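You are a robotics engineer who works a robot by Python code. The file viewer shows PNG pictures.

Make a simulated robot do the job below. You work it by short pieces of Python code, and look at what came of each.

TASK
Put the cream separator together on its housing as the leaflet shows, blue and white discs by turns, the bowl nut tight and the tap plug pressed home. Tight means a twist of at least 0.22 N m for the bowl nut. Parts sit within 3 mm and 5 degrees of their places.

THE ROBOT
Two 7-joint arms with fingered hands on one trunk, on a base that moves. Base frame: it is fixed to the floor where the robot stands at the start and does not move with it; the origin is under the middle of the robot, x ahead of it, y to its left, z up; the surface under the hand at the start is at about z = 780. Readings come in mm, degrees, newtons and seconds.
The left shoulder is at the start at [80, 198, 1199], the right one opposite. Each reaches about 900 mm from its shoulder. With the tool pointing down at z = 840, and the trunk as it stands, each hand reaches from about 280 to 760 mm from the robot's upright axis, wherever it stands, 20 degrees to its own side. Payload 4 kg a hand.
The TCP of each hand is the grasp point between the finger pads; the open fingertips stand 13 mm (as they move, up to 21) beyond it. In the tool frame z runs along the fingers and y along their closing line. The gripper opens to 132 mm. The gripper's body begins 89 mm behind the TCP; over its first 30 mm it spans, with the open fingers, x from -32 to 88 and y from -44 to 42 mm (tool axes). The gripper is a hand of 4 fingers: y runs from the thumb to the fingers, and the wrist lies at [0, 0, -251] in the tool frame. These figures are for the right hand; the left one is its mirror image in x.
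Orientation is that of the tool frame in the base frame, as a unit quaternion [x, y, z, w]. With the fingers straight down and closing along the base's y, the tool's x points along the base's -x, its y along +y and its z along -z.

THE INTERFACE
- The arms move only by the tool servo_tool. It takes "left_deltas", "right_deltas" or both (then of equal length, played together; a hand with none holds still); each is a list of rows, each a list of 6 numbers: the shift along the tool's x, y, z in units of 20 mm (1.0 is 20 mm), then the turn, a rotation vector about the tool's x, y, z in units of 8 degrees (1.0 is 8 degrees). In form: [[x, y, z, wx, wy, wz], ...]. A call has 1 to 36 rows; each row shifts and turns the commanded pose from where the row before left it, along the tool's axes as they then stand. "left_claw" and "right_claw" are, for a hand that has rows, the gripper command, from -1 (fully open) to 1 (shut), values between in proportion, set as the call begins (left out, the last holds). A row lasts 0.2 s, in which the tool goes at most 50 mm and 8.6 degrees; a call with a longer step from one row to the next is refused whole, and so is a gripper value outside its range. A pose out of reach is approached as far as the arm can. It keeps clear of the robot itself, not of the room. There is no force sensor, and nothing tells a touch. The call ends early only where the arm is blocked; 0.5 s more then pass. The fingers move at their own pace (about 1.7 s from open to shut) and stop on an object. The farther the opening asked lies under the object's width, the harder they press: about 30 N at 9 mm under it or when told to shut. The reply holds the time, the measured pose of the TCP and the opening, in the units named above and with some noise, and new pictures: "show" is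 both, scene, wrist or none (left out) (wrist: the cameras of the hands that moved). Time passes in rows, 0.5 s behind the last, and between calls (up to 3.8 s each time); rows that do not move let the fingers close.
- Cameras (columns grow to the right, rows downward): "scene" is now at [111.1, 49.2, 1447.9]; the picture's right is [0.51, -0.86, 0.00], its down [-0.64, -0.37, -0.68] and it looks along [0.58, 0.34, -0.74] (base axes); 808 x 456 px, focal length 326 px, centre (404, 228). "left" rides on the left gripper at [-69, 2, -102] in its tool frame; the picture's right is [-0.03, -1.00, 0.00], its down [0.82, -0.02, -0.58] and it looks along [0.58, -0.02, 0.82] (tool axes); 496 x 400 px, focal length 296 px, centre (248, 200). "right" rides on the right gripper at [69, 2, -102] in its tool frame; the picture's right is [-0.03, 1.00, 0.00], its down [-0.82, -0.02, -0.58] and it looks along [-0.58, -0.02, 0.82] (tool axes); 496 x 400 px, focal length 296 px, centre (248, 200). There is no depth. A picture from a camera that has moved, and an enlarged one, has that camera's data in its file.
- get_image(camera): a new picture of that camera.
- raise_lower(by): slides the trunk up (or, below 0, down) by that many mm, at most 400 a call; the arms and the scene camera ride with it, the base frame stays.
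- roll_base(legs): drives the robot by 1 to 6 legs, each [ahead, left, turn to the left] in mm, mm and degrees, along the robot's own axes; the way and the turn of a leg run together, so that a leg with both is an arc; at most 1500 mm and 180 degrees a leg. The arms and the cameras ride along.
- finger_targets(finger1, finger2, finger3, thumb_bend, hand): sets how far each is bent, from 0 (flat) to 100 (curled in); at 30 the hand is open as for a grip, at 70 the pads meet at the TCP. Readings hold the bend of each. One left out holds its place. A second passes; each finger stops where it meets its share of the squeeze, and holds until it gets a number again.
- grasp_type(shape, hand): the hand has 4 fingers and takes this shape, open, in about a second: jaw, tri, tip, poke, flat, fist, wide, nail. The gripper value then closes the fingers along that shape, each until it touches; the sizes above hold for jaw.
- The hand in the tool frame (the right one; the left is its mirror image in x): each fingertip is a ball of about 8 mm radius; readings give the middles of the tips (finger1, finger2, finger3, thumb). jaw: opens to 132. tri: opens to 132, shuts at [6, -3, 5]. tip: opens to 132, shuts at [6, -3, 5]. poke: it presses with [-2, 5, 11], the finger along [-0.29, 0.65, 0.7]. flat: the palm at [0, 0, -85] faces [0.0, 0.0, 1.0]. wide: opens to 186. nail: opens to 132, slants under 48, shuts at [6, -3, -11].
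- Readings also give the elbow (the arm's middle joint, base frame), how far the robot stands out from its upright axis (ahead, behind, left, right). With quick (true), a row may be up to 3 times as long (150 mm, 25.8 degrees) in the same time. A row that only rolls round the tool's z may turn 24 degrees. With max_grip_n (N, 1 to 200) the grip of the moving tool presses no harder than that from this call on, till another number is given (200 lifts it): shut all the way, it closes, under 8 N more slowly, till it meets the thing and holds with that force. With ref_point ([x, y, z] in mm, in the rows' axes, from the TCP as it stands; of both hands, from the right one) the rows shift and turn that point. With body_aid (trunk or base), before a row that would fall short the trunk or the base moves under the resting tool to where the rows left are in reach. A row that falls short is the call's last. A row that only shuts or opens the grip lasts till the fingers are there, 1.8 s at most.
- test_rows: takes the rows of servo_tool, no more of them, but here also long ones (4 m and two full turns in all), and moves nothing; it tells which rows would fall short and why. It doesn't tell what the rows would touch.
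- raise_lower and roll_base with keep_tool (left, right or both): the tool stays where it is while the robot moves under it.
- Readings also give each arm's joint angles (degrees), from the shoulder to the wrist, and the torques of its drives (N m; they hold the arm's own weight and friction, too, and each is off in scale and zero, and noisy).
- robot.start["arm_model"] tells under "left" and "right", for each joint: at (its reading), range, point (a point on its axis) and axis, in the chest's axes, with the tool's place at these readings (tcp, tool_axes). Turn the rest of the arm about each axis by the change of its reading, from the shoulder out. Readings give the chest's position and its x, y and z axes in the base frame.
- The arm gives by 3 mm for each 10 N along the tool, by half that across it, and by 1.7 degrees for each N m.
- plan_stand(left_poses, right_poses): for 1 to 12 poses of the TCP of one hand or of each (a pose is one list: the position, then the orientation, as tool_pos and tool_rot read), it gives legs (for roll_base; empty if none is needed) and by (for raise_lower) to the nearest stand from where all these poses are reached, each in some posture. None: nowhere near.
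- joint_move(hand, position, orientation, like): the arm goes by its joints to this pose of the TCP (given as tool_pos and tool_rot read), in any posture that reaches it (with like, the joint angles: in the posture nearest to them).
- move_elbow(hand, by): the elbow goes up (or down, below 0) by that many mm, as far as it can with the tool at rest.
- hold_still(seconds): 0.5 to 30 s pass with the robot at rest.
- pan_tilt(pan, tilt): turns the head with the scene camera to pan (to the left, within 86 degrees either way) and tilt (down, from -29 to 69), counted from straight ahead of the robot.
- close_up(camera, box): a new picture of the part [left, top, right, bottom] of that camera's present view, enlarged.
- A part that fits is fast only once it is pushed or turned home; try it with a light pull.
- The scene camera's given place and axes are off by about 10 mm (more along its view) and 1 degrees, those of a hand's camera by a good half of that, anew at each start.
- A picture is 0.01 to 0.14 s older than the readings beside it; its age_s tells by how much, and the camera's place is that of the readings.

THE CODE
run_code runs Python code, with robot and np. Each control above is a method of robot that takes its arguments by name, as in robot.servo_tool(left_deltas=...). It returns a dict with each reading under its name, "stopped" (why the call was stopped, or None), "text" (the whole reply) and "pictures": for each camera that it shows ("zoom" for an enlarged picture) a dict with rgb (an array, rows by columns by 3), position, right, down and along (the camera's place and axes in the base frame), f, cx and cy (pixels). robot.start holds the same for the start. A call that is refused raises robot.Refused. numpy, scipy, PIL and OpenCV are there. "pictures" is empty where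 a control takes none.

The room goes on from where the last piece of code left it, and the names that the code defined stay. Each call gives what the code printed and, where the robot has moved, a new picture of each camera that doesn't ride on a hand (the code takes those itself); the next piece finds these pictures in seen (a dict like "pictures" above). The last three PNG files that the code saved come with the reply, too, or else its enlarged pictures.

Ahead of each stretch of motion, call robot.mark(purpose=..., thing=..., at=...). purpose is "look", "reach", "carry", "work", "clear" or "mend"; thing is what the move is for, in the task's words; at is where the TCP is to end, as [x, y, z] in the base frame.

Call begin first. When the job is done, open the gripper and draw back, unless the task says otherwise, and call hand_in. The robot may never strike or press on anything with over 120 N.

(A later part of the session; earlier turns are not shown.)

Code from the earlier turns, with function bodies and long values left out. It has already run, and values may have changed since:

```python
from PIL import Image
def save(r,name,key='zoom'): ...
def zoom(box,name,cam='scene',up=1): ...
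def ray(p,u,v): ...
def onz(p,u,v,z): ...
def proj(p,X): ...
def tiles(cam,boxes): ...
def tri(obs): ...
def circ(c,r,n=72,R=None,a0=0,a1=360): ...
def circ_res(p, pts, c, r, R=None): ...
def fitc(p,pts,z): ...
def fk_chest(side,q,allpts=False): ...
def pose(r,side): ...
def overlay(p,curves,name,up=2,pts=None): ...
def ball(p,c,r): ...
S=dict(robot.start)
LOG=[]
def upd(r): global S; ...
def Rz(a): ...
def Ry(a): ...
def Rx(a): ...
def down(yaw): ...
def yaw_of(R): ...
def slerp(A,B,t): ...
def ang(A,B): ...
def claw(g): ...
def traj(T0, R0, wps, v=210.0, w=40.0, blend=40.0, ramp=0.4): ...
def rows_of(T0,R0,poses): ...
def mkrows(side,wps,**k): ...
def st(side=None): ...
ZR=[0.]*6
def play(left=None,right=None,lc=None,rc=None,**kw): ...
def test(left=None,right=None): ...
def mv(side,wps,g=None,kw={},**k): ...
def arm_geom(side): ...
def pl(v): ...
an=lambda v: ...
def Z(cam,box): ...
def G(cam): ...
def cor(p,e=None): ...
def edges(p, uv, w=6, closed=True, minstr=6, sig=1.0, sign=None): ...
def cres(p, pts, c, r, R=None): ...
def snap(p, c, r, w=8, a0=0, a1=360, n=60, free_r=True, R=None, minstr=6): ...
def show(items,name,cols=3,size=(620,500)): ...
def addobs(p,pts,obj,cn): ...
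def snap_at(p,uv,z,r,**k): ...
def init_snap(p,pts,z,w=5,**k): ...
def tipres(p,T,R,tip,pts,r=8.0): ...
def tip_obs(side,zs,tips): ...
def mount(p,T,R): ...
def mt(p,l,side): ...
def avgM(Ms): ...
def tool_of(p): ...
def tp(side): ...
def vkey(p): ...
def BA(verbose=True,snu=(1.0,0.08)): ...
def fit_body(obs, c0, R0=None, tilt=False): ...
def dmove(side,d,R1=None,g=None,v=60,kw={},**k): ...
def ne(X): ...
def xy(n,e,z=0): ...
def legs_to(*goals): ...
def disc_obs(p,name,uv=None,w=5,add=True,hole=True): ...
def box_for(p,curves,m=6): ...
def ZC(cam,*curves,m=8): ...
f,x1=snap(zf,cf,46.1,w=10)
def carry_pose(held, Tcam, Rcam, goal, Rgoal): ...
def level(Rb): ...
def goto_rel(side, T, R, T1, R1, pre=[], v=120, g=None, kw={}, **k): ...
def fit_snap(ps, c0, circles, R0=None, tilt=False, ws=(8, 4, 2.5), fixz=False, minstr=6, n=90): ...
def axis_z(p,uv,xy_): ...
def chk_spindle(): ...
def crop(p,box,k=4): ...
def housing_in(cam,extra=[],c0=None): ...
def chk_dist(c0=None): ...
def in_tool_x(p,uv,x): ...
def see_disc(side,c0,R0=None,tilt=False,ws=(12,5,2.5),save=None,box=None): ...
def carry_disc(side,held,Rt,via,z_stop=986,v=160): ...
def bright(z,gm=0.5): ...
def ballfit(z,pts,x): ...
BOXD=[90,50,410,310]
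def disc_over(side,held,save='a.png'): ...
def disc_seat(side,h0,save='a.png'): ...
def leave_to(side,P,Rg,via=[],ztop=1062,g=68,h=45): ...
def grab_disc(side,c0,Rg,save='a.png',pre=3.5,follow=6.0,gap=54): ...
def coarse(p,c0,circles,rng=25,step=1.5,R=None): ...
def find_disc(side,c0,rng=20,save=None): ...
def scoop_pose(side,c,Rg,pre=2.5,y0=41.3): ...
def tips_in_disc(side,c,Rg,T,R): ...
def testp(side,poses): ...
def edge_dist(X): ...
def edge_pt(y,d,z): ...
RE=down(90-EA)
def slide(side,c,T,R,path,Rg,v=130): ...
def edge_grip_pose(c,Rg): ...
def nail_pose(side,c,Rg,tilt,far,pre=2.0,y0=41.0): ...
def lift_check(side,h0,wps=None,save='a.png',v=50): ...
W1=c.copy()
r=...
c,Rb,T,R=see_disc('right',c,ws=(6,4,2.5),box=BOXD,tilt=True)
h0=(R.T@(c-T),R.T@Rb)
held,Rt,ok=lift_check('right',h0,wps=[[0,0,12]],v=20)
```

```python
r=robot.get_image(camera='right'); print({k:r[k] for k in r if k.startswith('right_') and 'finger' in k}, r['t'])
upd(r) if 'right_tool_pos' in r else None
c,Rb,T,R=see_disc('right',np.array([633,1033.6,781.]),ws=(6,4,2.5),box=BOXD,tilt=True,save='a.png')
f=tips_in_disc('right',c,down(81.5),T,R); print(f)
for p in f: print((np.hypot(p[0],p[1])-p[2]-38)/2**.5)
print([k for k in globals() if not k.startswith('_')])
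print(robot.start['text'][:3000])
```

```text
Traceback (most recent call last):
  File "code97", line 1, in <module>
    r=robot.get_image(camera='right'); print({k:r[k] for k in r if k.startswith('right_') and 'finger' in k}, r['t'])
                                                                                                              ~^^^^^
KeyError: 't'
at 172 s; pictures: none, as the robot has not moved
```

```python
c,Rb,T,R=see_disc('right',np.array([633,1033.6,781.]),ws=(6,4,2.5),box=BOXD,tilt=True,save='a.png')
f=tips_in_disc('right',c,down(81.5),T,R); print(f)
for p in f: print((np.hypot(p[0],p[1])-p[2]-38)/2**.5)
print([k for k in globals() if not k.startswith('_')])
print(S['text'][:3000])
```

```text
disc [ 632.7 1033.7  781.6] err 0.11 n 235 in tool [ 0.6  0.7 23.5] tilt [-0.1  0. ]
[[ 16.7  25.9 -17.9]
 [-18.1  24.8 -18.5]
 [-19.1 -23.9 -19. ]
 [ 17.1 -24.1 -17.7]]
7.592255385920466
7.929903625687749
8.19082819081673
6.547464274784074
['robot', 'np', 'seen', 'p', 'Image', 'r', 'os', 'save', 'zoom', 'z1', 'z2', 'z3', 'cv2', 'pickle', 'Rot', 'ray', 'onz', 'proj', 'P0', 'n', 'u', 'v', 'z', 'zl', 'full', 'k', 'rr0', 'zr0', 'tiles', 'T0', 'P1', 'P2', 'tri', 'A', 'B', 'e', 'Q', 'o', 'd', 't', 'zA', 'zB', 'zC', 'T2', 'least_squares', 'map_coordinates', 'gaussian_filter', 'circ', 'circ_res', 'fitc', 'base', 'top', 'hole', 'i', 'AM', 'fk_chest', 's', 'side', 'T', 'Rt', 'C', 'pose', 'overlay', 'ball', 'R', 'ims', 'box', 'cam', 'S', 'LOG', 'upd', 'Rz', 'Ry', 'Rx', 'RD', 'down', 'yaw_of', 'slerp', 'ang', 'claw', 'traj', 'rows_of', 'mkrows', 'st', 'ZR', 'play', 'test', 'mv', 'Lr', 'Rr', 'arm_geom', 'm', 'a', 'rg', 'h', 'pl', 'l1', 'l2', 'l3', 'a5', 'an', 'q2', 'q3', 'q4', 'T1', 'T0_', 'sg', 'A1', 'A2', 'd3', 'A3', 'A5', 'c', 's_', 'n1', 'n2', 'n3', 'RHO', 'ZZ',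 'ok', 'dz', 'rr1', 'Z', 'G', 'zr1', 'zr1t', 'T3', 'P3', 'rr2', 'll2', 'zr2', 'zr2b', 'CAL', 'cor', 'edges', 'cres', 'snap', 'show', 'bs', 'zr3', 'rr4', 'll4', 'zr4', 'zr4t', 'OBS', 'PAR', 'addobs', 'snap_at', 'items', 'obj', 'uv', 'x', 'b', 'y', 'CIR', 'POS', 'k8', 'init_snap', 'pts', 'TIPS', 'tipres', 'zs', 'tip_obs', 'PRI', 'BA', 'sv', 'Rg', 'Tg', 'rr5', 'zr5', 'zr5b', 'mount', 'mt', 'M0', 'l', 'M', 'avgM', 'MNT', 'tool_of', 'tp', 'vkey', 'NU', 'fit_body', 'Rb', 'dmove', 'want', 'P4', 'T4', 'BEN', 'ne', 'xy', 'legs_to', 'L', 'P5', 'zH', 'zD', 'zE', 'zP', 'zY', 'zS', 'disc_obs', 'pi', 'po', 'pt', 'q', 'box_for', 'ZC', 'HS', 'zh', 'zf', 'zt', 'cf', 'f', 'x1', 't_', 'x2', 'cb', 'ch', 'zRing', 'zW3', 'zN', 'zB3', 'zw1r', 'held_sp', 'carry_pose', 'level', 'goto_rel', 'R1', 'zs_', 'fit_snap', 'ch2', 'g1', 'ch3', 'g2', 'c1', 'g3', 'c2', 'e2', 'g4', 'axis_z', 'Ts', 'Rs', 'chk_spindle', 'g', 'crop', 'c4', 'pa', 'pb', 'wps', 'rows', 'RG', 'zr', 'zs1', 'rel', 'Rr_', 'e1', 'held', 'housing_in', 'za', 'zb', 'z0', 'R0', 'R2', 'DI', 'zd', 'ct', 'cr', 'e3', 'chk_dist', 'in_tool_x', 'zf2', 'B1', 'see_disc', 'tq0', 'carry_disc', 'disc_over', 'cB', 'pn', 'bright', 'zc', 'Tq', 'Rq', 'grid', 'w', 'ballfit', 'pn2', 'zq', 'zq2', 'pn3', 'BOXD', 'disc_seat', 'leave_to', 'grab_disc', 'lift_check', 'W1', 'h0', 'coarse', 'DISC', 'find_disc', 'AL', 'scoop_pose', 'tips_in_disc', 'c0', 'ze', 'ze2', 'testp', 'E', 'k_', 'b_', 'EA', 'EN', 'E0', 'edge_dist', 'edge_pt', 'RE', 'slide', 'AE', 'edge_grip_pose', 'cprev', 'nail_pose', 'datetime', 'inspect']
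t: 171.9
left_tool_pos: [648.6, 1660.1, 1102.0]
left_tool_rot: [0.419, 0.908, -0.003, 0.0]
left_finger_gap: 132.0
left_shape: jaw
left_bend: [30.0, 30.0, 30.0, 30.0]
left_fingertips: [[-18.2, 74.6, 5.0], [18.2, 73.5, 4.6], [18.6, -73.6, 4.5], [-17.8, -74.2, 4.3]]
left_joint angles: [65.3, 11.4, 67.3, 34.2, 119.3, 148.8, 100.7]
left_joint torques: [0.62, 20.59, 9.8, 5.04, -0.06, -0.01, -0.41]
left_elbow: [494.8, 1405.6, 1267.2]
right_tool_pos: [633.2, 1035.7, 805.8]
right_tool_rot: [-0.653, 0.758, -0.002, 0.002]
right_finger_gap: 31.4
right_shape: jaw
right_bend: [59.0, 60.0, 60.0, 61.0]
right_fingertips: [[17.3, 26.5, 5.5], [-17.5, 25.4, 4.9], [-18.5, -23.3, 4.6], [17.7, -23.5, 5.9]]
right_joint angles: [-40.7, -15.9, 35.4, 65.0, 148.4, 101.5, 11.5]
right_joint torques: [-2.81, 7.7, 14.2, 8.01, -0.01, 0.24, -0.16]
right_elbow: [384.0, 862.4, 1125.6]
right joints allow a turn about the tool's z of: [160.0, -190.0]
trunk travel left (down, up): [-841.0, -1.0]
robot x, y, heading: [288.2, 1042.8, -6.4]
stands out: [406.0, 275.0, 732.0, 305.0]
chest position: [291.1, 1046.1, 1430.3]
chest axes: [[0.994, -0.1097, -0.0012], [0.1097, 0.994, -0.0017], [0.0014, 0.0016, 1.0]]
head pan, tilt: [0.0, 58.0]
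at 172 s; pictures: a.png
```

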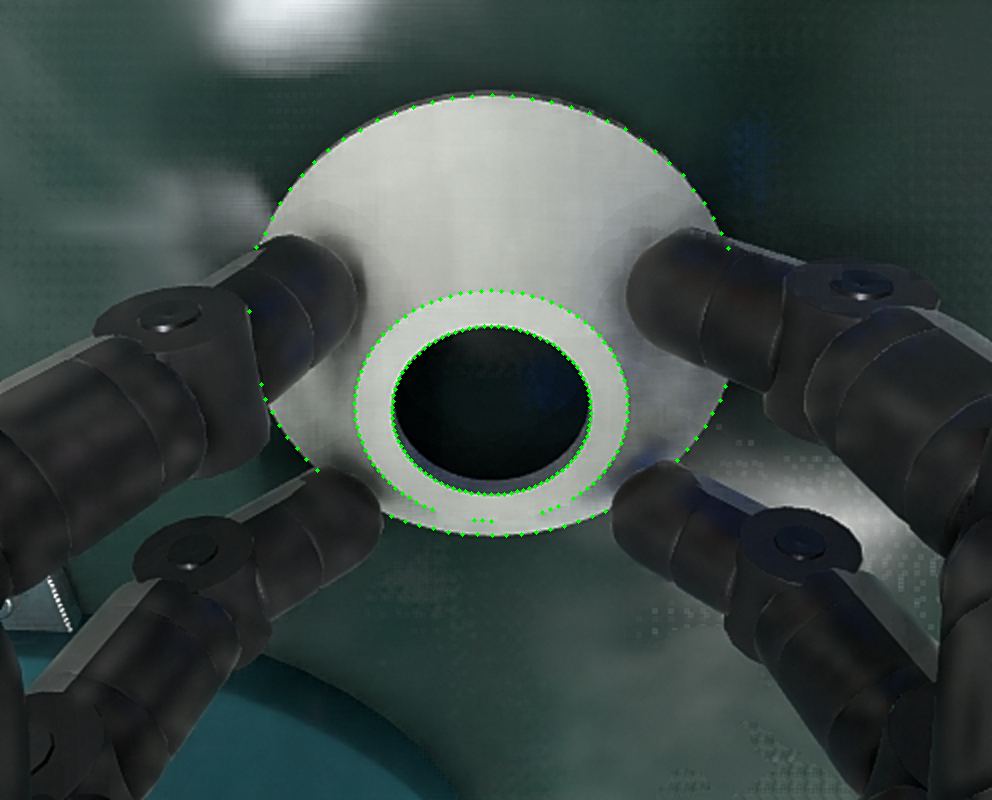

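```python
RW=down(81.5)
def hole_T(c,Rg,zb=15.5,yc=-22.):
    # TCP for thumb-in-hole; c = rim top centre
    return c+np.array([0,0,zb-2.5])-Rg@np.array([18,yc,5.2])
Tg=hole_T(c,RW); print(Tg,T)
robot.mark(purpose='mend',thing='white disc',at=list(map(float,Tg)))
r=goto_rel('right',T,R,Tg+[0,0,19],RW,pre=[(np.r_[T[:2],Tg[2]+22],RW,70)],v=80,g=22,kw=dict(max_grip_n=10),blend=6)
c,Rb,T,R=see_disc('right',c,ws=(6,4,2.5),save='a.png')
print(S['right_fingertips'],S['right_finger_gap']); print(tips_in_disc('right',c,RW,T,R))
```

```text
[ 613.6 1054.7  799.8] [ 633.4 1034.2  805.1]
disc [ 632.6 1032.8  781.2] err 0.12 n 176 in tool [ 18.2 -22.5  37.3] tilt [0. 0.]
[[17.6, 19.0, 4.8], [-17.5, 19.4, 4.8], [-17.3, -17.4, 5.4], [19.2, -19.2, 5.0]] 22.5
[[ -0.6  41.3 -32.7]
 [-35.7  41.7 -32.7]
 [-35.5   4.9 -31.9]
 [  1.    3.1 -32.3]]
at 173 s; pictures: scene, a.png
```

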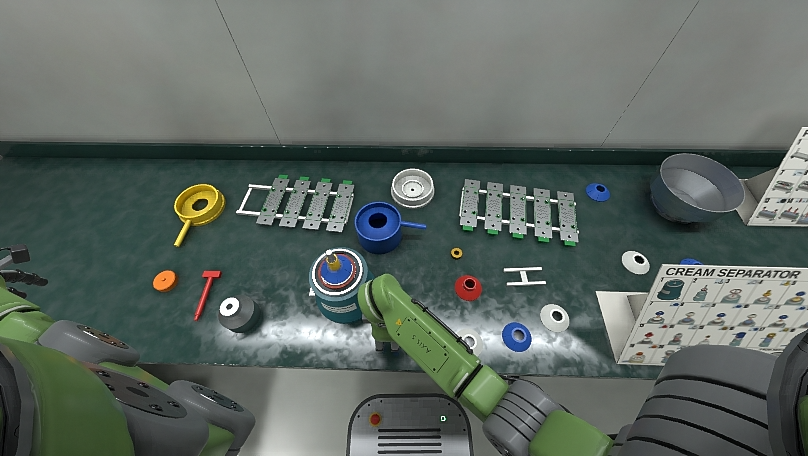

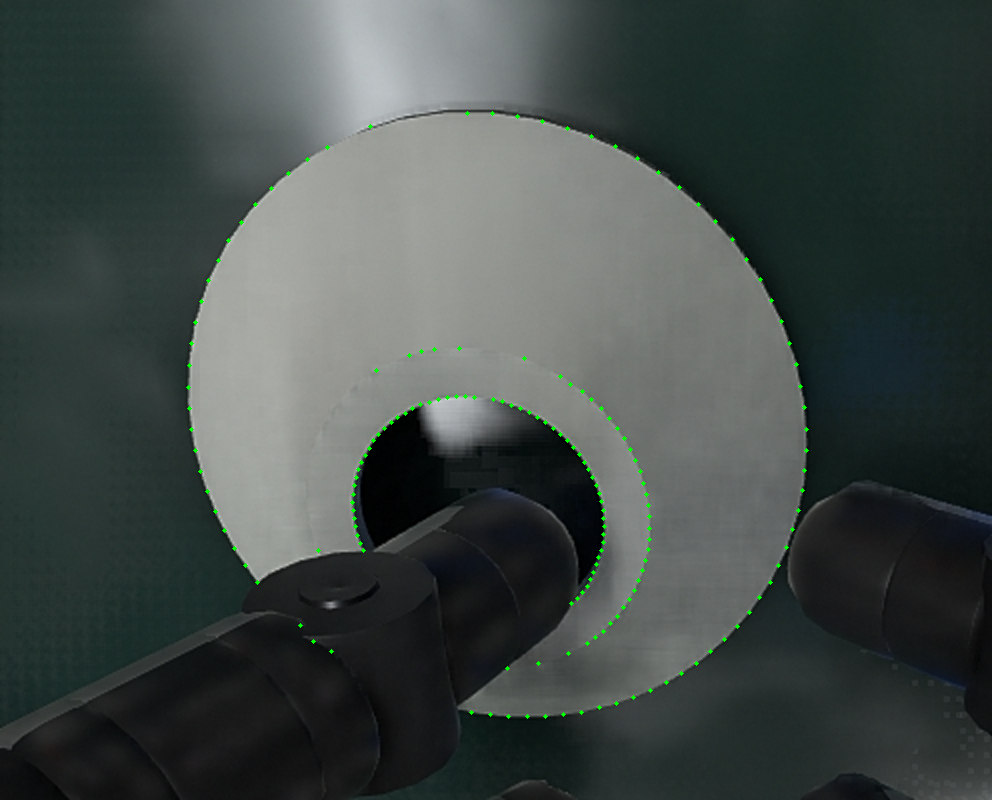

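```python
print(BOXD)
pf=Z('right',[100,170,400,400]); Image.fromarray(bright(pf)['rgb'] if isinstance(bright(pf),dict) else bright(pf)).save('a.png'); print(pf['rgb'].shape)
```

```text
[90, 50, 410, 310]
(400, 496, 3)
at 173 s; pictures: a.png
```

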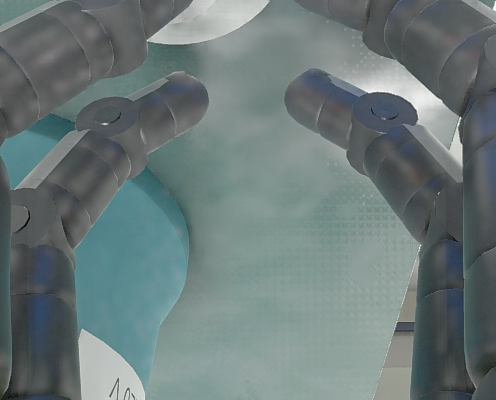

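```python
def px_tool(p,u,v,x):
    T,R=tool_of(p); o,d=ray(cor(p),u,v); o=R.T@(o-T); d=R.T@d
    return o+d*(x-o[0])/d[0]
for nm,(u,v) in dict(dipL=(107,117),dipR=(385,112),pipL=(15,218),dipL_l=(76,120),dipL_r=(139,112),dipL_b=(105,137),dipL_t=(108,97)).items():
    print(nm,px_tool(pf,u,v,-18+9).round(1))
for nm,(u,v) in dict(nailL=(183,71),nailR=(310,69),ballL=(186,95),ballR=(307,92)).items():
    print(nm,px_tool(pf,u,v,-18).round(1))
```

```text
dipL [ -9.  -33.6 -11.9]
dipR [ -9.   34.2 -11.9]
pipL [ -9.  -44.8 -41.5]
dipL_l [ -9.  -41.  -12.8]
dipL_r [ -9.  -26.  -10.2]
dipL_b [ -9.  -32.4 -19. ]
dipL_t [ -9.  -35.1  -4.1]
nailL [-18.  -19.1  19.2]
nailR [-18.   19.7  18.9]
ballL [-18.  -17.    7.4]
ballR [-18.   17.7   7.7]
at 173 s; pictures: none, as the robot has not moved
```

```python
Tg=hole_T(c,RW,yc=-23.)
r=goto_rel('right',T,R,Tg,RW,v=45)
c,Rb,T,R=see_disc('right',c,ws=(6,4,2.5),save='a.png'); print(tips_in_disc('right',c,RW,T,R))
if abs((R.T@(c-T))[2]-18.2)<2:
    r=play(right=[ZR],rc=1,max_grip_n=10)
    print(S['right_fingertips'],S['right_finger_gap'])
    c,Rb,T,R=see_disc('right',c,ws=(6,4,2.5),tilt=True,save='b.png'); print(tips_in_disc('right',c,RW,T,R))
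```

```text
disc [ 632.  1031.4  781.2] err 0.14 n 201 in tool [ 19.7 -23.4  18.1] tilt [0. 0.]
[[ -2.1  42.3 -13.5]
 [-37.2  42.7 -13.5]
 [-37.    5.9 -12.7]
 [ -0.5   4.1 -13.2]]
[[17.6, 13.3, 5.7], [-17.8, 7.4, 5.8], [-18.2, -7.8, 5.0], [19.1, -15.4, 4.7]] 7.5
disc [ 631.4 1030.9  780.2] err 0.10 n 190 in tool [ 19.9 -21.6  17.9] tilt [-0.6  0. ]
[[ -2.3  34.9 -12. ]
 [-37.7  29.  -11.9]
 [-38.1  13.8 -12.8]
 [ -0.8   6.2 -13.1]]
at 176 s; pictures: scene, a.png, b.png
```

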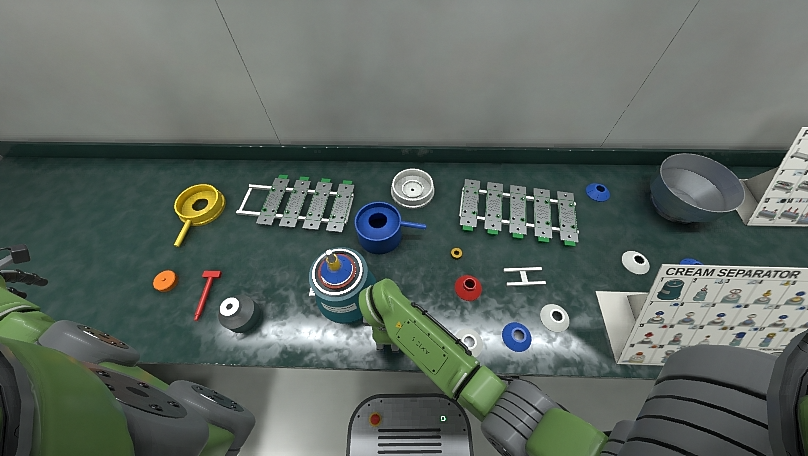

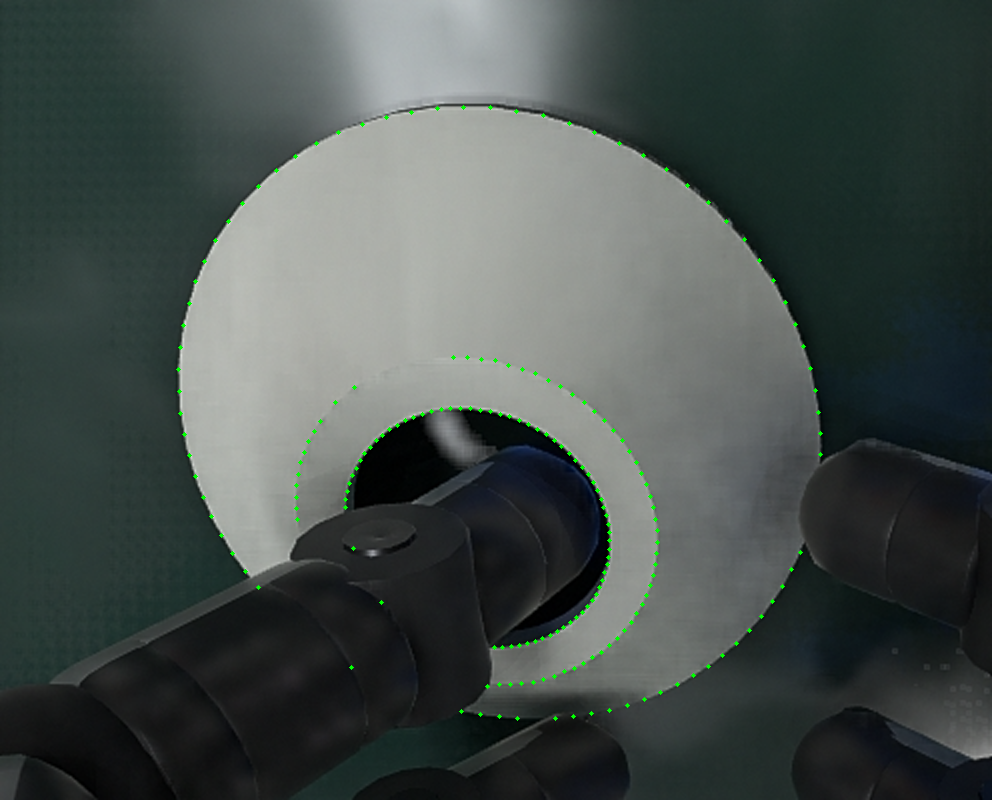

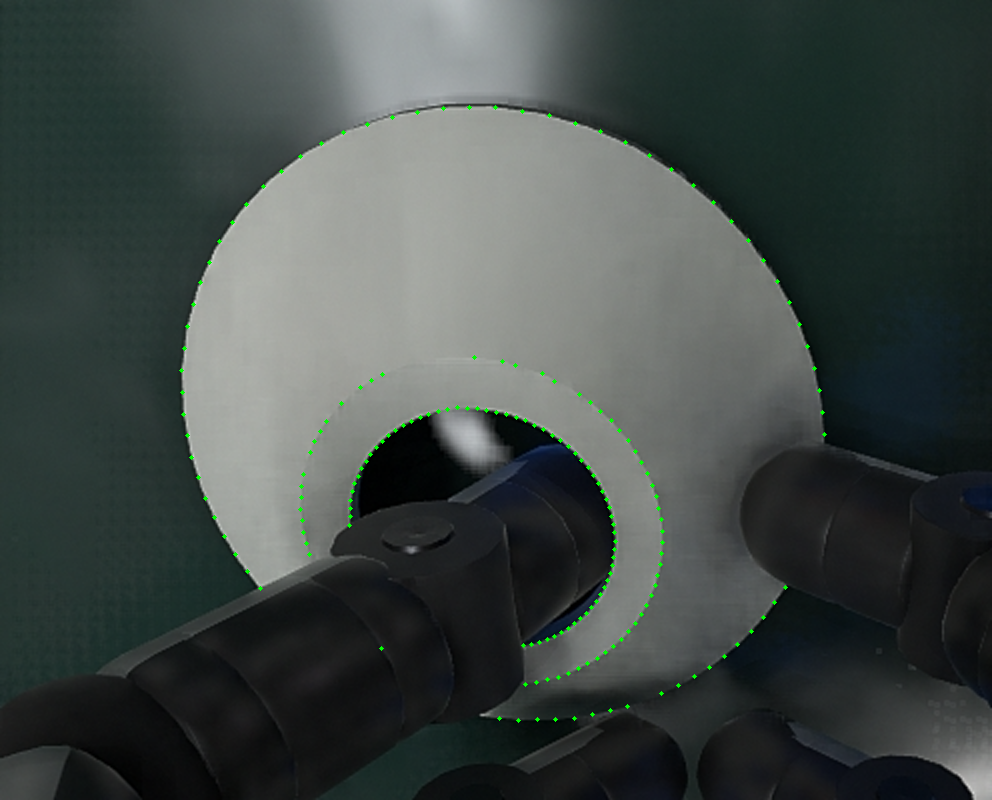

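```python
h0=(R.T@(c-T),R.T@Rb)
robot.mark(purpose='carry',thing='white disc',at=[715,672,812])
r=mv('right',[(pose(S,'right')[0]+[0,0,20],RW,60),(pose(S,'right')[0]+[3,-20,50],RW,100)],blend=10)
print(S['right_fingertips'],S['right_finger_gap'])
def held_disc(side,tilts=(0,6,12,18,24),save='a.png',h=None):
    zd=Z(side,[60,10,340,240]); T,R=tool_of(zd); best=None
    for a in tilts:
        Rd=Rx(a)   # tool axes
        lip=np.array([19,-8.,1.]); cc=lip+Rd@np.array([0,-13.9,17.])
        R0=R@Rd@Rx(180)
        try:
            c,Rb,e,g=fit_snap(zd,T+R@cc,[(37.95,0),(13.9,19.05),(18.97,19.05)],R0=R0,ws=(10,6,3,2.5),tilt=True,minstr=5)
        except Exception as ex: continue
        n=sum(len(x[1]) for x in g); sc=n-200*e
        if best is None or sc>best[0]: best=(sc,c,Rb,e,g,n)
    sc,c,Rb,e,g,n=best
    print('held',c,'in tool',R.T@(c-T),'axis in tool',R.T@Rb[:,2],'tilt',np.degrees(np.arccos(abs(Rb[2,2]))).round(1),'n',n,round(e,2))
    if save: show([(zd,[x[1] for x in g],[])],save,size=(744,600))
    return c,Rb,T,R
c,Rb,T,R=held_disc('right')
```

```text
[[18.3, 8.8, 3.8], [-18.6, 5.4, 5.0], [-17.8, -5.4, 4.6], [19.6, -9.1, 4.1]] 4.6
held [ 638.3 1010.5  841.8] in tool [ 18.6 -25.5   6.8] axis in tool [-0.   0.3 -0.9] tilt 18.3 n 182 0.15
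at 177 s; pictures: scene, a.png
```

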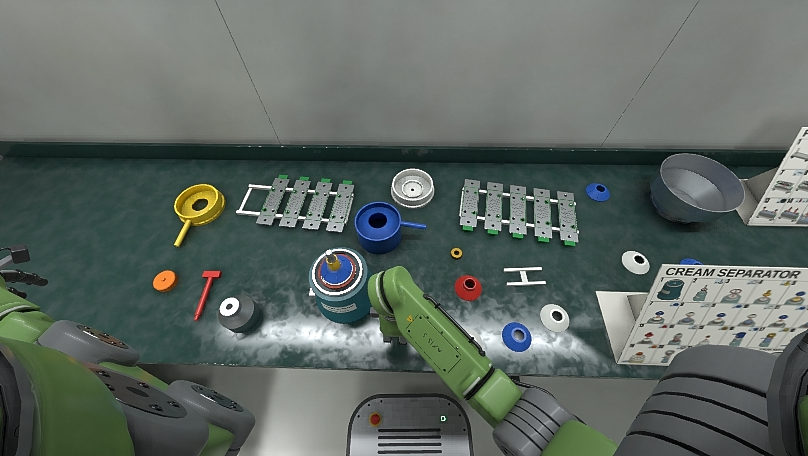

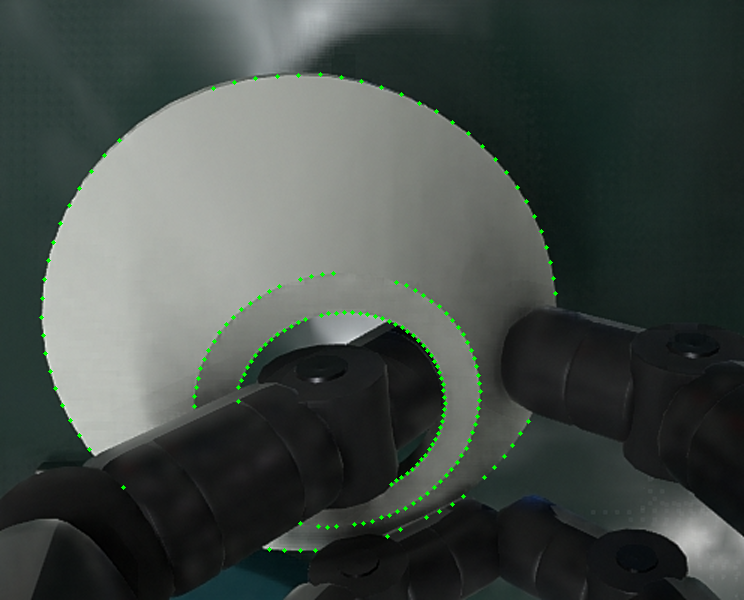

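```python
heldH=(R.T@(c-T),R.T@Rb); print(heldH[0])
HP=np.array([732.,652.]); RH=down(85.2)
Tg=np.r_[HP,806.]-RH@heldH[0]; print(Tg)
Ts,Rs=pose(S,'right')
wps=[(np.r_[Ts[:2]+[20,-70],860],slerp(Rs,RH,.2)),(np.r_[Tg[:2]+[-14,55],860],RH),(Tg+[0,0,14],RH,120),(Tg,RH,60)]
rows=mkrows('right',wps,blend=30); print(robot.test_rows(right_deltas=rows)['text'][:300])
r=play(right=rows)
c,Rb,T,R=held_disc('right',tilts=(12,18,24))
pg=G('right'); Image.fromarray(pg['rgb']).resize((992,800)).save('b.png')
```

```text
[ 18.6 -25.5   6.8]
[708.1 672.7 812.8]
every row is in reach
right fingertips at the last pose, as now bent (base frame): [[698.0, 656.0, 809.0], [705.0, 691.0, 807.0], [715.0, 690.0, 807.0], [716.0, 653.0, 808.0]]
held [733.1 650.7 802. ] in tool [ 19.3 -25.9   8.1] axis in tool [-0.1  0.3 -0.9] tilt 19.3 n 98 0.33
at 180 s; pictures: scene, a.png, b.png
```

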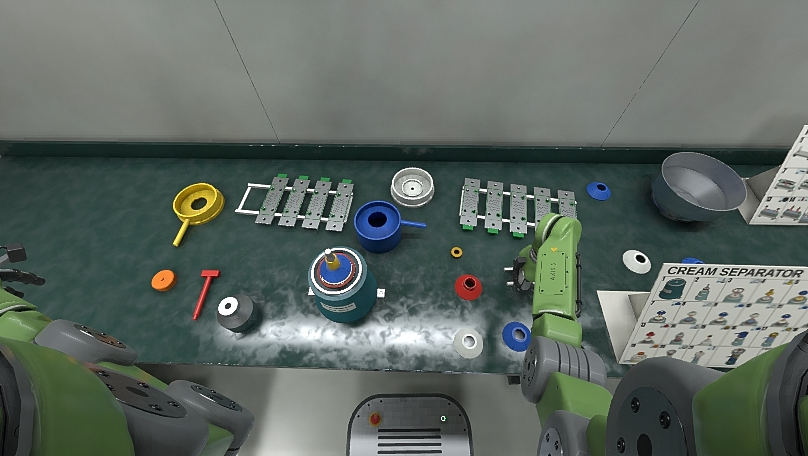

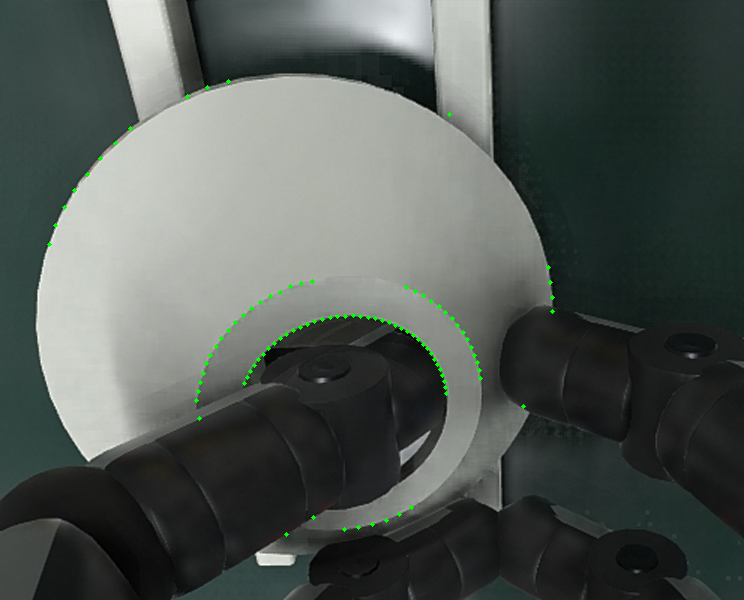

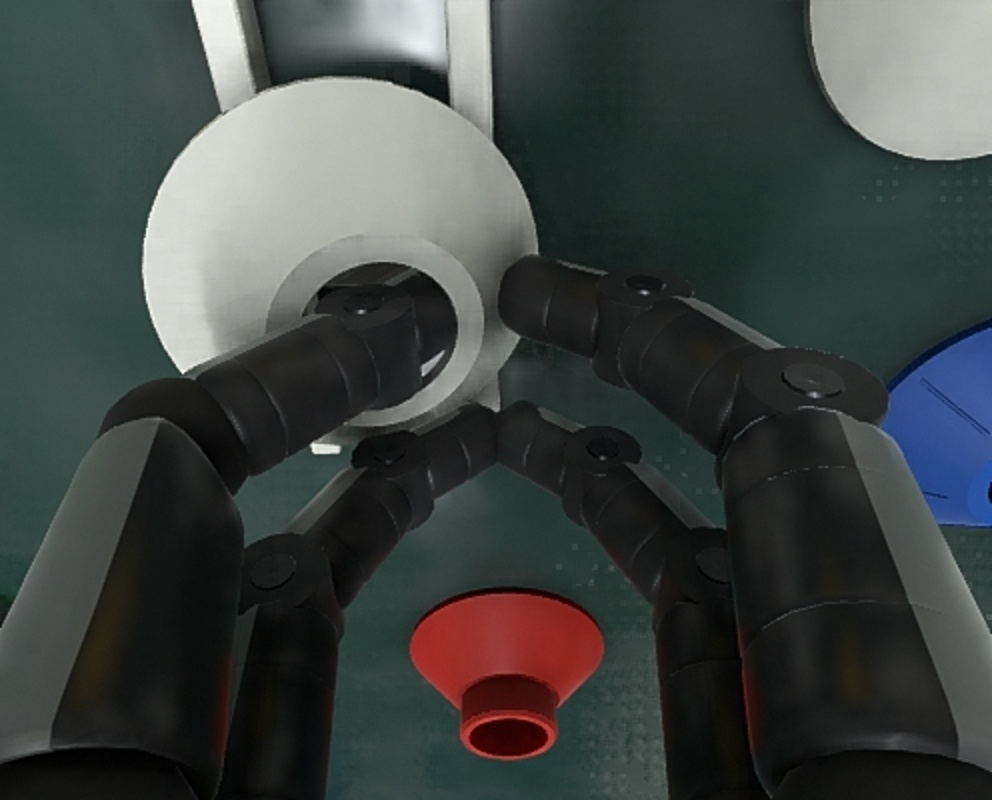

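```python
pc=cor(pg)
bars=[onz(pc,u/2,v/2,788.7) for u,v in [(213,15),(233,95),(469,15),(471,95)]]
T,R=tool_of(pg); print(T,S['right_tool_pos']); 
for b in bars: print(np.round(b,1),(R.T@(b-T)).round(1))
mid=np.mean([R.T@(b-T) for b in bars],0); print('mid y',mid[1])
if abs(mid[1]+25.5)<4:
    r=dmove('right',[0,0,800.3-(T[2]-7.2)],v=30)
    r=play(right=[ZR,ZR],rc=claw(24))
    T,R=tp('right'); print(S['right_fingertips'])
    c,Rb,T,R=see_disc('right',np.r_[(T+R@[18.6,-24,0])[:2],791.2],ws=(16,6,2.5),tilt=True,save='a.png'); print(tips_in_disc('right',c,RH,T,R))
```

```text
[708.9 672.  810.2] [709.8, 672.2, 810.8]
[750.9 603.3 788.7] [ 65.1 -47.5  21.2]
[752.  615.9 788.7] [ 52.5 -47.7  21.2]
[706.3 608.2 788.7] [63.8 -2.7 21.4]
[707.6 620.7 788.7] [51.2 -3.  21.4]
mid y -25.22120957790732
[[17.9, 20.9, 4.6], [-18.4, 20.2, 5.3], [-17.9, -20.5, 5.3], [19.0, -19.8, 5.6]]
disc [730.8 648.3 792.4] err 0.12 n 185 in tool [ 22.8 -24.1  15.7] tilt [-0.1  0.1]
[[ -4.8  45.  -11.3]
 [-41.1  44.4 -10.6]
 [-40.7   3.7 -10.4]
 [ -3.8   4.3 -10.1]]
at 182 s; pictures: scene, a.png
```

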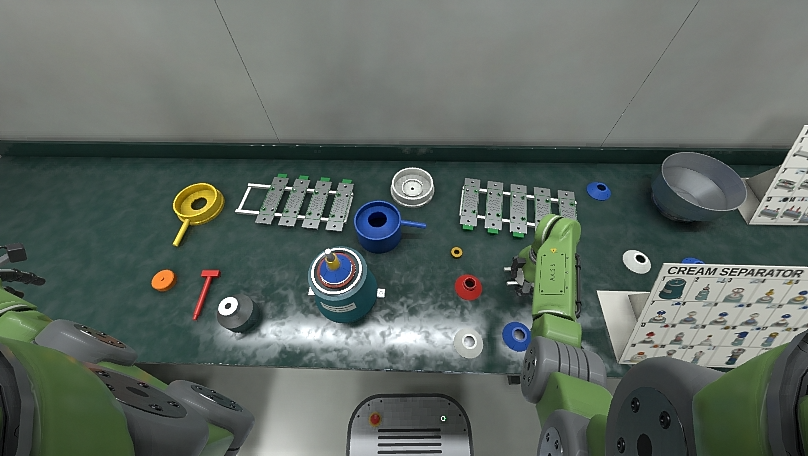

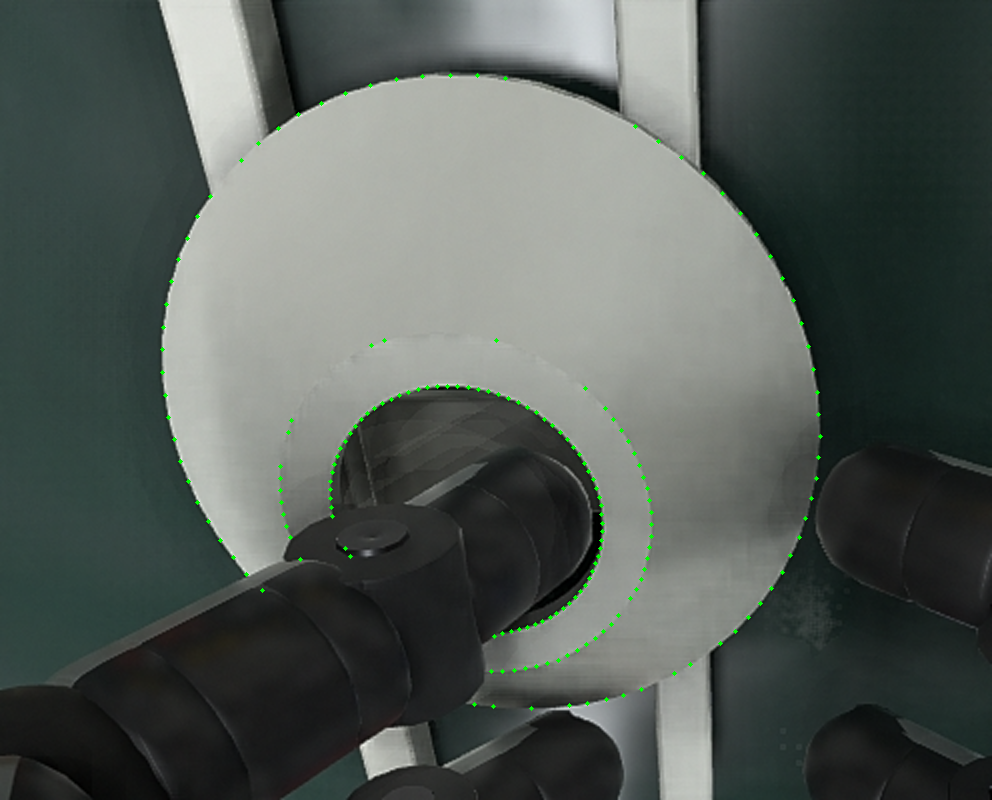

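```python
STK=c.copy(); B2=np.array([570.5,723.5,781.3])
def hole_T(c,Rg,zb=16.,yc=-23.,xc=18.5):
    return c+np.array([0,0,zb-2.5])-Rg@np.array([xc,yc,5.2])
def out_and_to(side,c,T,R,P,Rg,via=[],h=19,up=26):
    Ts,Rs=pose(S,side); rel=R.T@(c-T); sh=R@np.array([rel[0]-18.5,rel[1]+22.5,0])*0.7
    Tg=hole_T(P,Rg); top=max(Ts[2]+up,Tg[2]+h+10)
    wps=[(Ts+sh+[0,0,6],Rs,60),(np.r_[(Ts+sh)[:2],top+8],Rs,110)]+via+[(np.r_[Tg[:2],top+4],Rg,200),(Tg+[0,0,h],Rg,90)]
    return mkrows(side,wps,blend=12),Tg
for yw in (85.2,70,100):
    rows,Tg=out_and_to('right',c,T,R,B2,down(yw)); print(yw,len(rows),robot.test_rows(right_deltas=rows)['text'][:400])
```

```text
85.2 9 every row is in reach
right fingertips at the last pose, as now bent (base frame): [[528.0, 729.0, 815.0], [531.0, 765.0, 815.0], [571.0, 761.0, 815.0], [568.0, 724.0, 815.0]]
70 9 every row is in reach
right fingertips at the last pose, as now bent (base frame): [[531.0, 740.0, 815.0], [543.0, 774.0, 815.0], [581.0, 760.0, 815.0], [568.0, 725.0, 815.0]]
100 9 every row is in reach
right fingertips at the last pose, as now bent (base frame): [[528.0, 718.0, 815.0], [522.0, 753.0, 815.0], [561.0, 760.0, 815.0], [568.0, 724.0, 815.0]]
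at 182 s; pictures: scene
```

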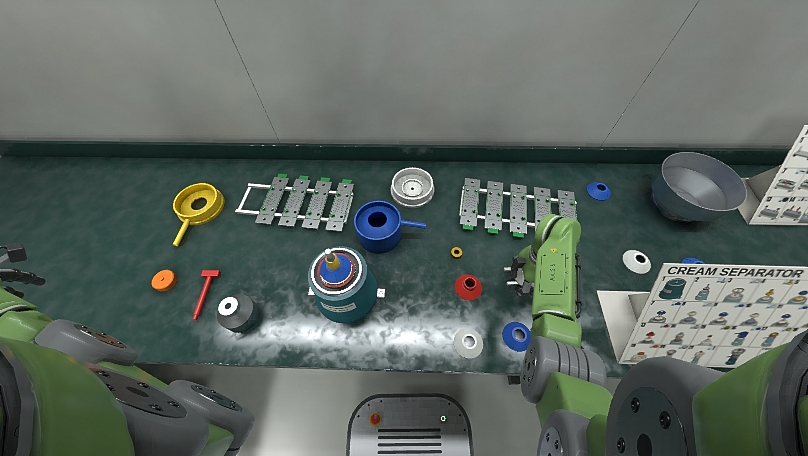

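```python
rows,Tg=out_and_to('right',c,T,R,B2,RH)
robot.mark(purpose='reach',thing='blue disc',at=list(map(float,Tg)))
r=play(right=rows,rc=claw(23))
c,Rb,T,R=find_disc('right',B2,rng=12,save='a.png'); print(S['right_fingertips'],S['right_elbow'])
```

```text
disc [571.9 723.2 781.6] err 0.13 n 204 in tool [ 19.8 -22.7  37.4] tilt [0. 0.]
[[17.7, 19.3, 5.6], [-17.5, 18.9, 5.7], [-18.0, -18.6, 5.2], [18.8, -18.5, 6.3]] [269.3, 873.9, 1102.7]
at 186 s; pictures: scene, a.png
```

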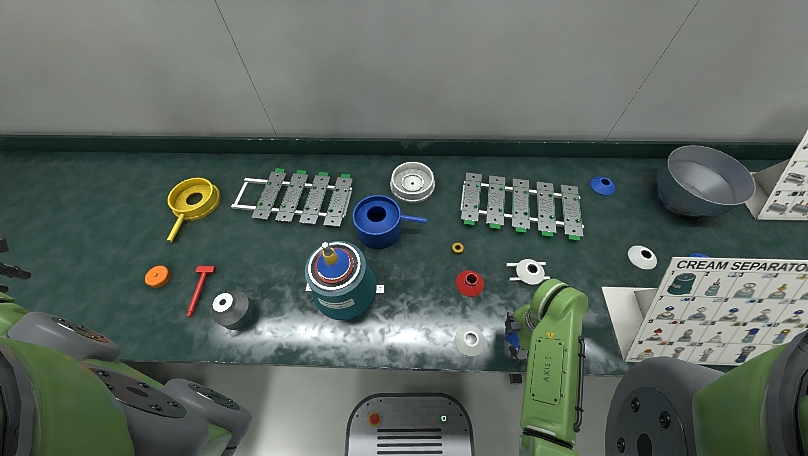

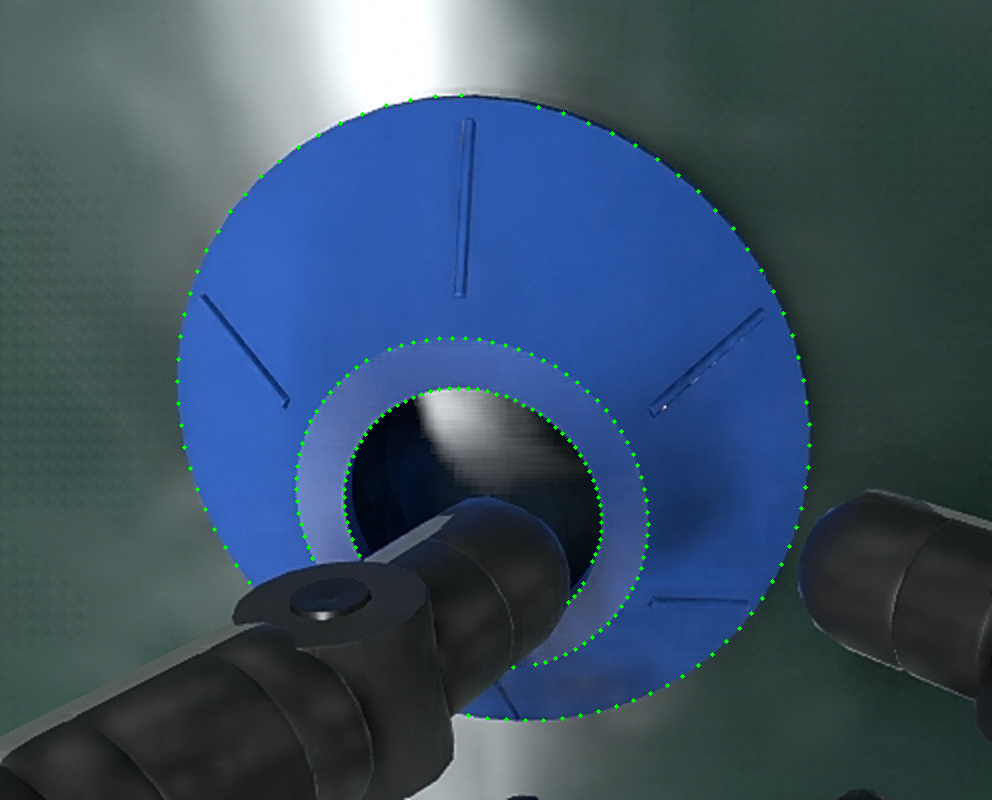

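```python
HELD0=np.array([18.8,-25.6,7.2])
def hook(side,c,T,R,Rg):
    r=goto_rel(side,T,R,hole_T(c,Rg),Rg,v=50)
    c,Rb,T,R=see_disc(side,c,ws=(6,4,2.5)); rel=R.T@(c-T)
    if abs(rel[2]-18.7)>2.2 or abs(rel[0]-19)>4 or abs(rel[1]+23)>3: print('OFF'); return False
    r=play(**{side:[ZR],side[0]+'c':1},max_grip_n=10); print(S[side+'_fingertips']); return True
def to_stack(side,stk,Rg,via=[],h=8,clear=62):
    Ts,Rs=pose(S,side); Tg=stk+[0,0,26.5]-Rg@HELD0
    zt=max(Ts[2]+50,Tg[2]+22)
    u=Tg[:2]-Ts[:2]; u/=np.linalg.norm(u)
    wps=[(Ts+[0,0,24],Rs,70),(np.r_[Ts[:2]+u*25,zt],Rs,150)]+via+[(np.r_[Tg[:2]-u*12,zt],Rg,200),(Tg+[0,0,h],Rg,80)]
    return mkrows(side,wps,blend=16),Tg
if hook('right',c,T,R,RH):
    rows,Tg=to_stack('right',STK,RH,h=2)
    robot.mark(purpose='carry',thing='blue disc',at=list(map(float,Tg)))
    r=play(right=rows); print(S['right_fingertips'])
    c,Rb,T,R=held_disc('right',tilts=(12,18,24)); print('over stack',c-STK)
    pg=G('right'); Image.fromarray(pg['rgb']).resize((992,800)).save('b.png')
```

```text
disc [570.6 722.3 780.8] err 0.13 n 190 in tool [ 18.7 -23.2  19. ] tilt [0. 0.]
[[18.0, 13.9, 5.2], [-18.4, 5.9, 4.6], [-18.5, -7.4, 5.9], [19.4, -14.5, 5.5]]
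[[17.7, 8.1, 2.4], [-17.7, 4.9, 4.0], [-18.4, -5.5, 4.5], [19.2, -9.8, 4.1]]
held [732.9 649.  820.3] in tool [ 19.5 -26.3   6.7] axis in tool [-0.1  0.3 -0.9] tilt 19.3 n 171 0.16
over stack [ 2.2  0.7 27.9]
at 191 s; pictures: scene, a.png, b.png
```

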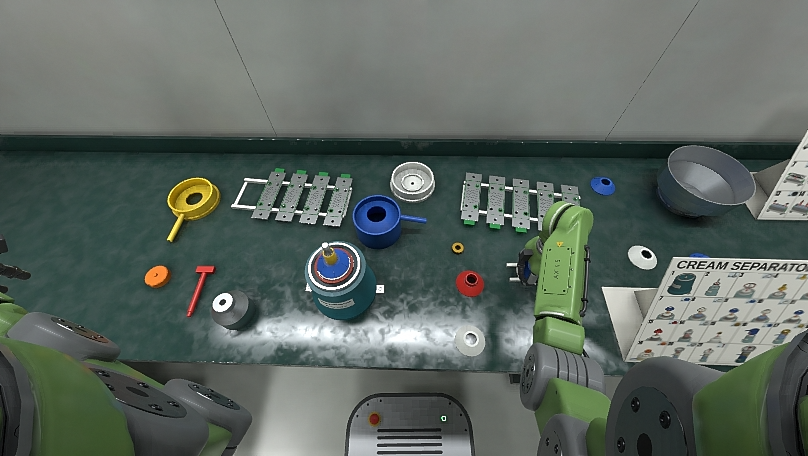

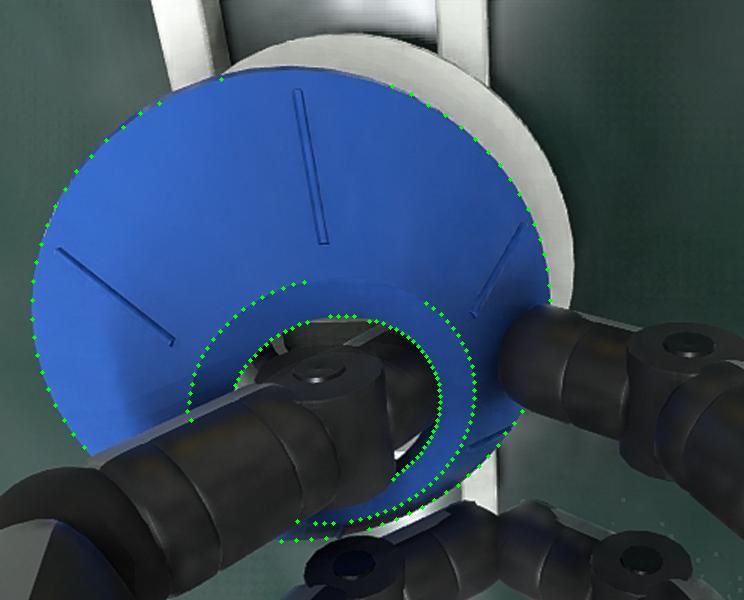

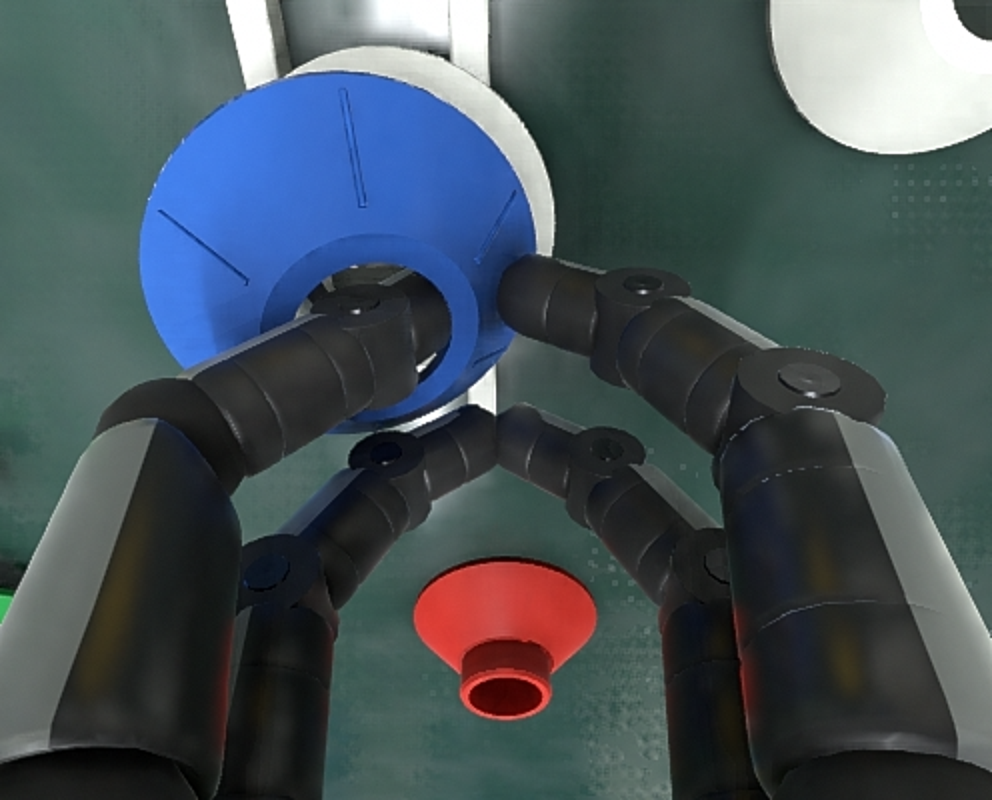

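```python
d=R.T@np.array([-1.5,-0.5,-1.5])/20
r=play(right=[[*d,0,0,0],ZR],rc=claw(24))
c,Rb,T,R=see_disc('right',STK+[0,0,4],ws=(16,6,2.5),tilt=True,save='a.png'); print(tips_in_disc('right',c,RH,T,R)); print(c-STK)
```

```text
disc [730.1 647.9 796.9] err 0.35 n 27 in tool [ 20.  -24.6  29. ] tilt [0.9 0.2]
[[ -1.8  36.7 -25.4]
 [-38.4  34.1 -24. ]
 [-37.9  16.5 -23.5]
 [ -1.4  10.7 -24.9]]
[-0.7 -0.5  4.5]
at 192 s; pictures: scene, a.png
```

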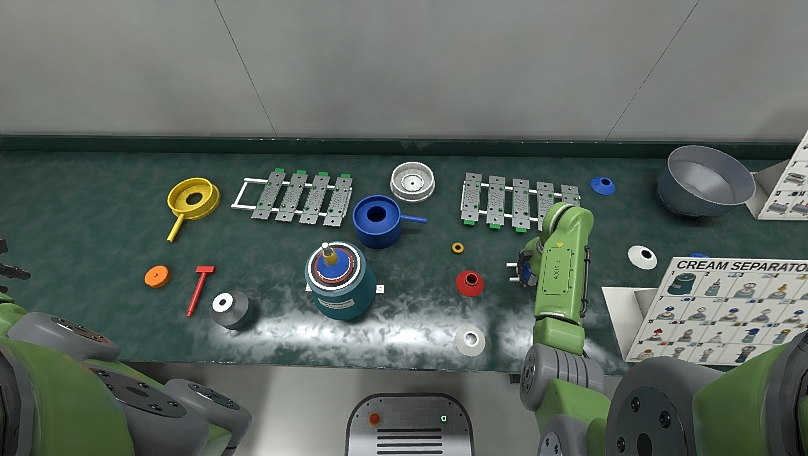

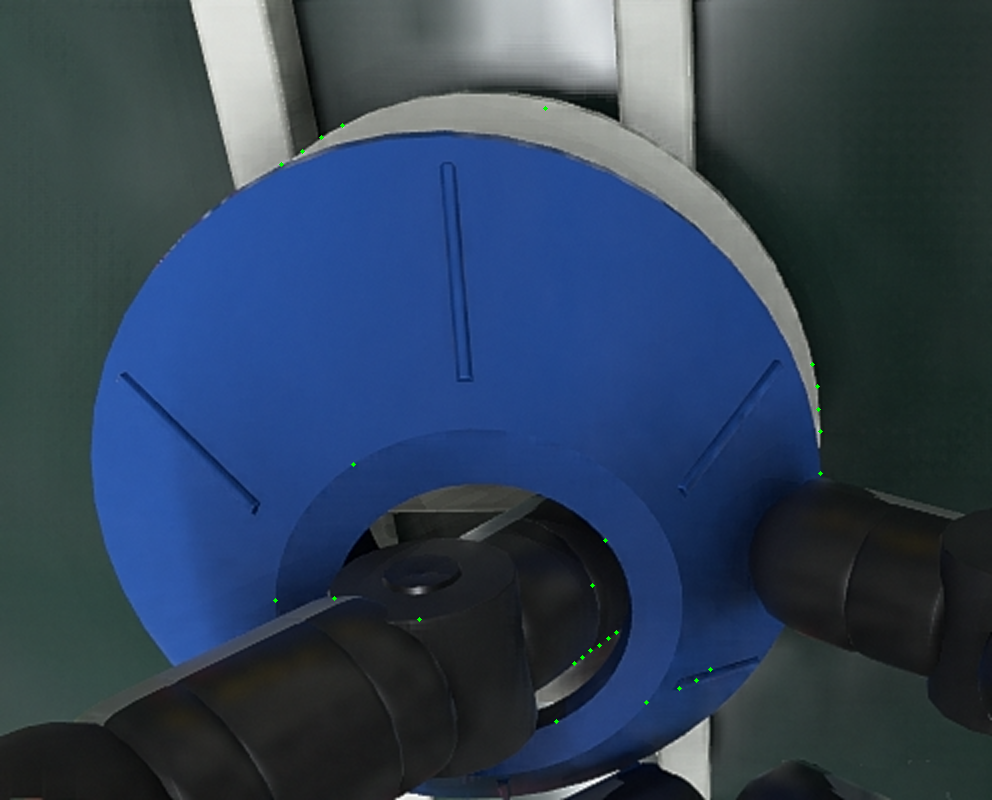

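```python
c,Rb,T,R=see_disc('right',STK+[0,0,4],ws=(16,6,2.5),tilt=True,save='a.png'); print(c-STK)
```

```text
disc [728.5 648.2 796.8] err 0.17 n 198 in tool [ 19.8 -23.1  29.2] tilt [-1.2  0.8]
[-2.2 -0.2  4.4]
at 192 s; pictures: a.png
```

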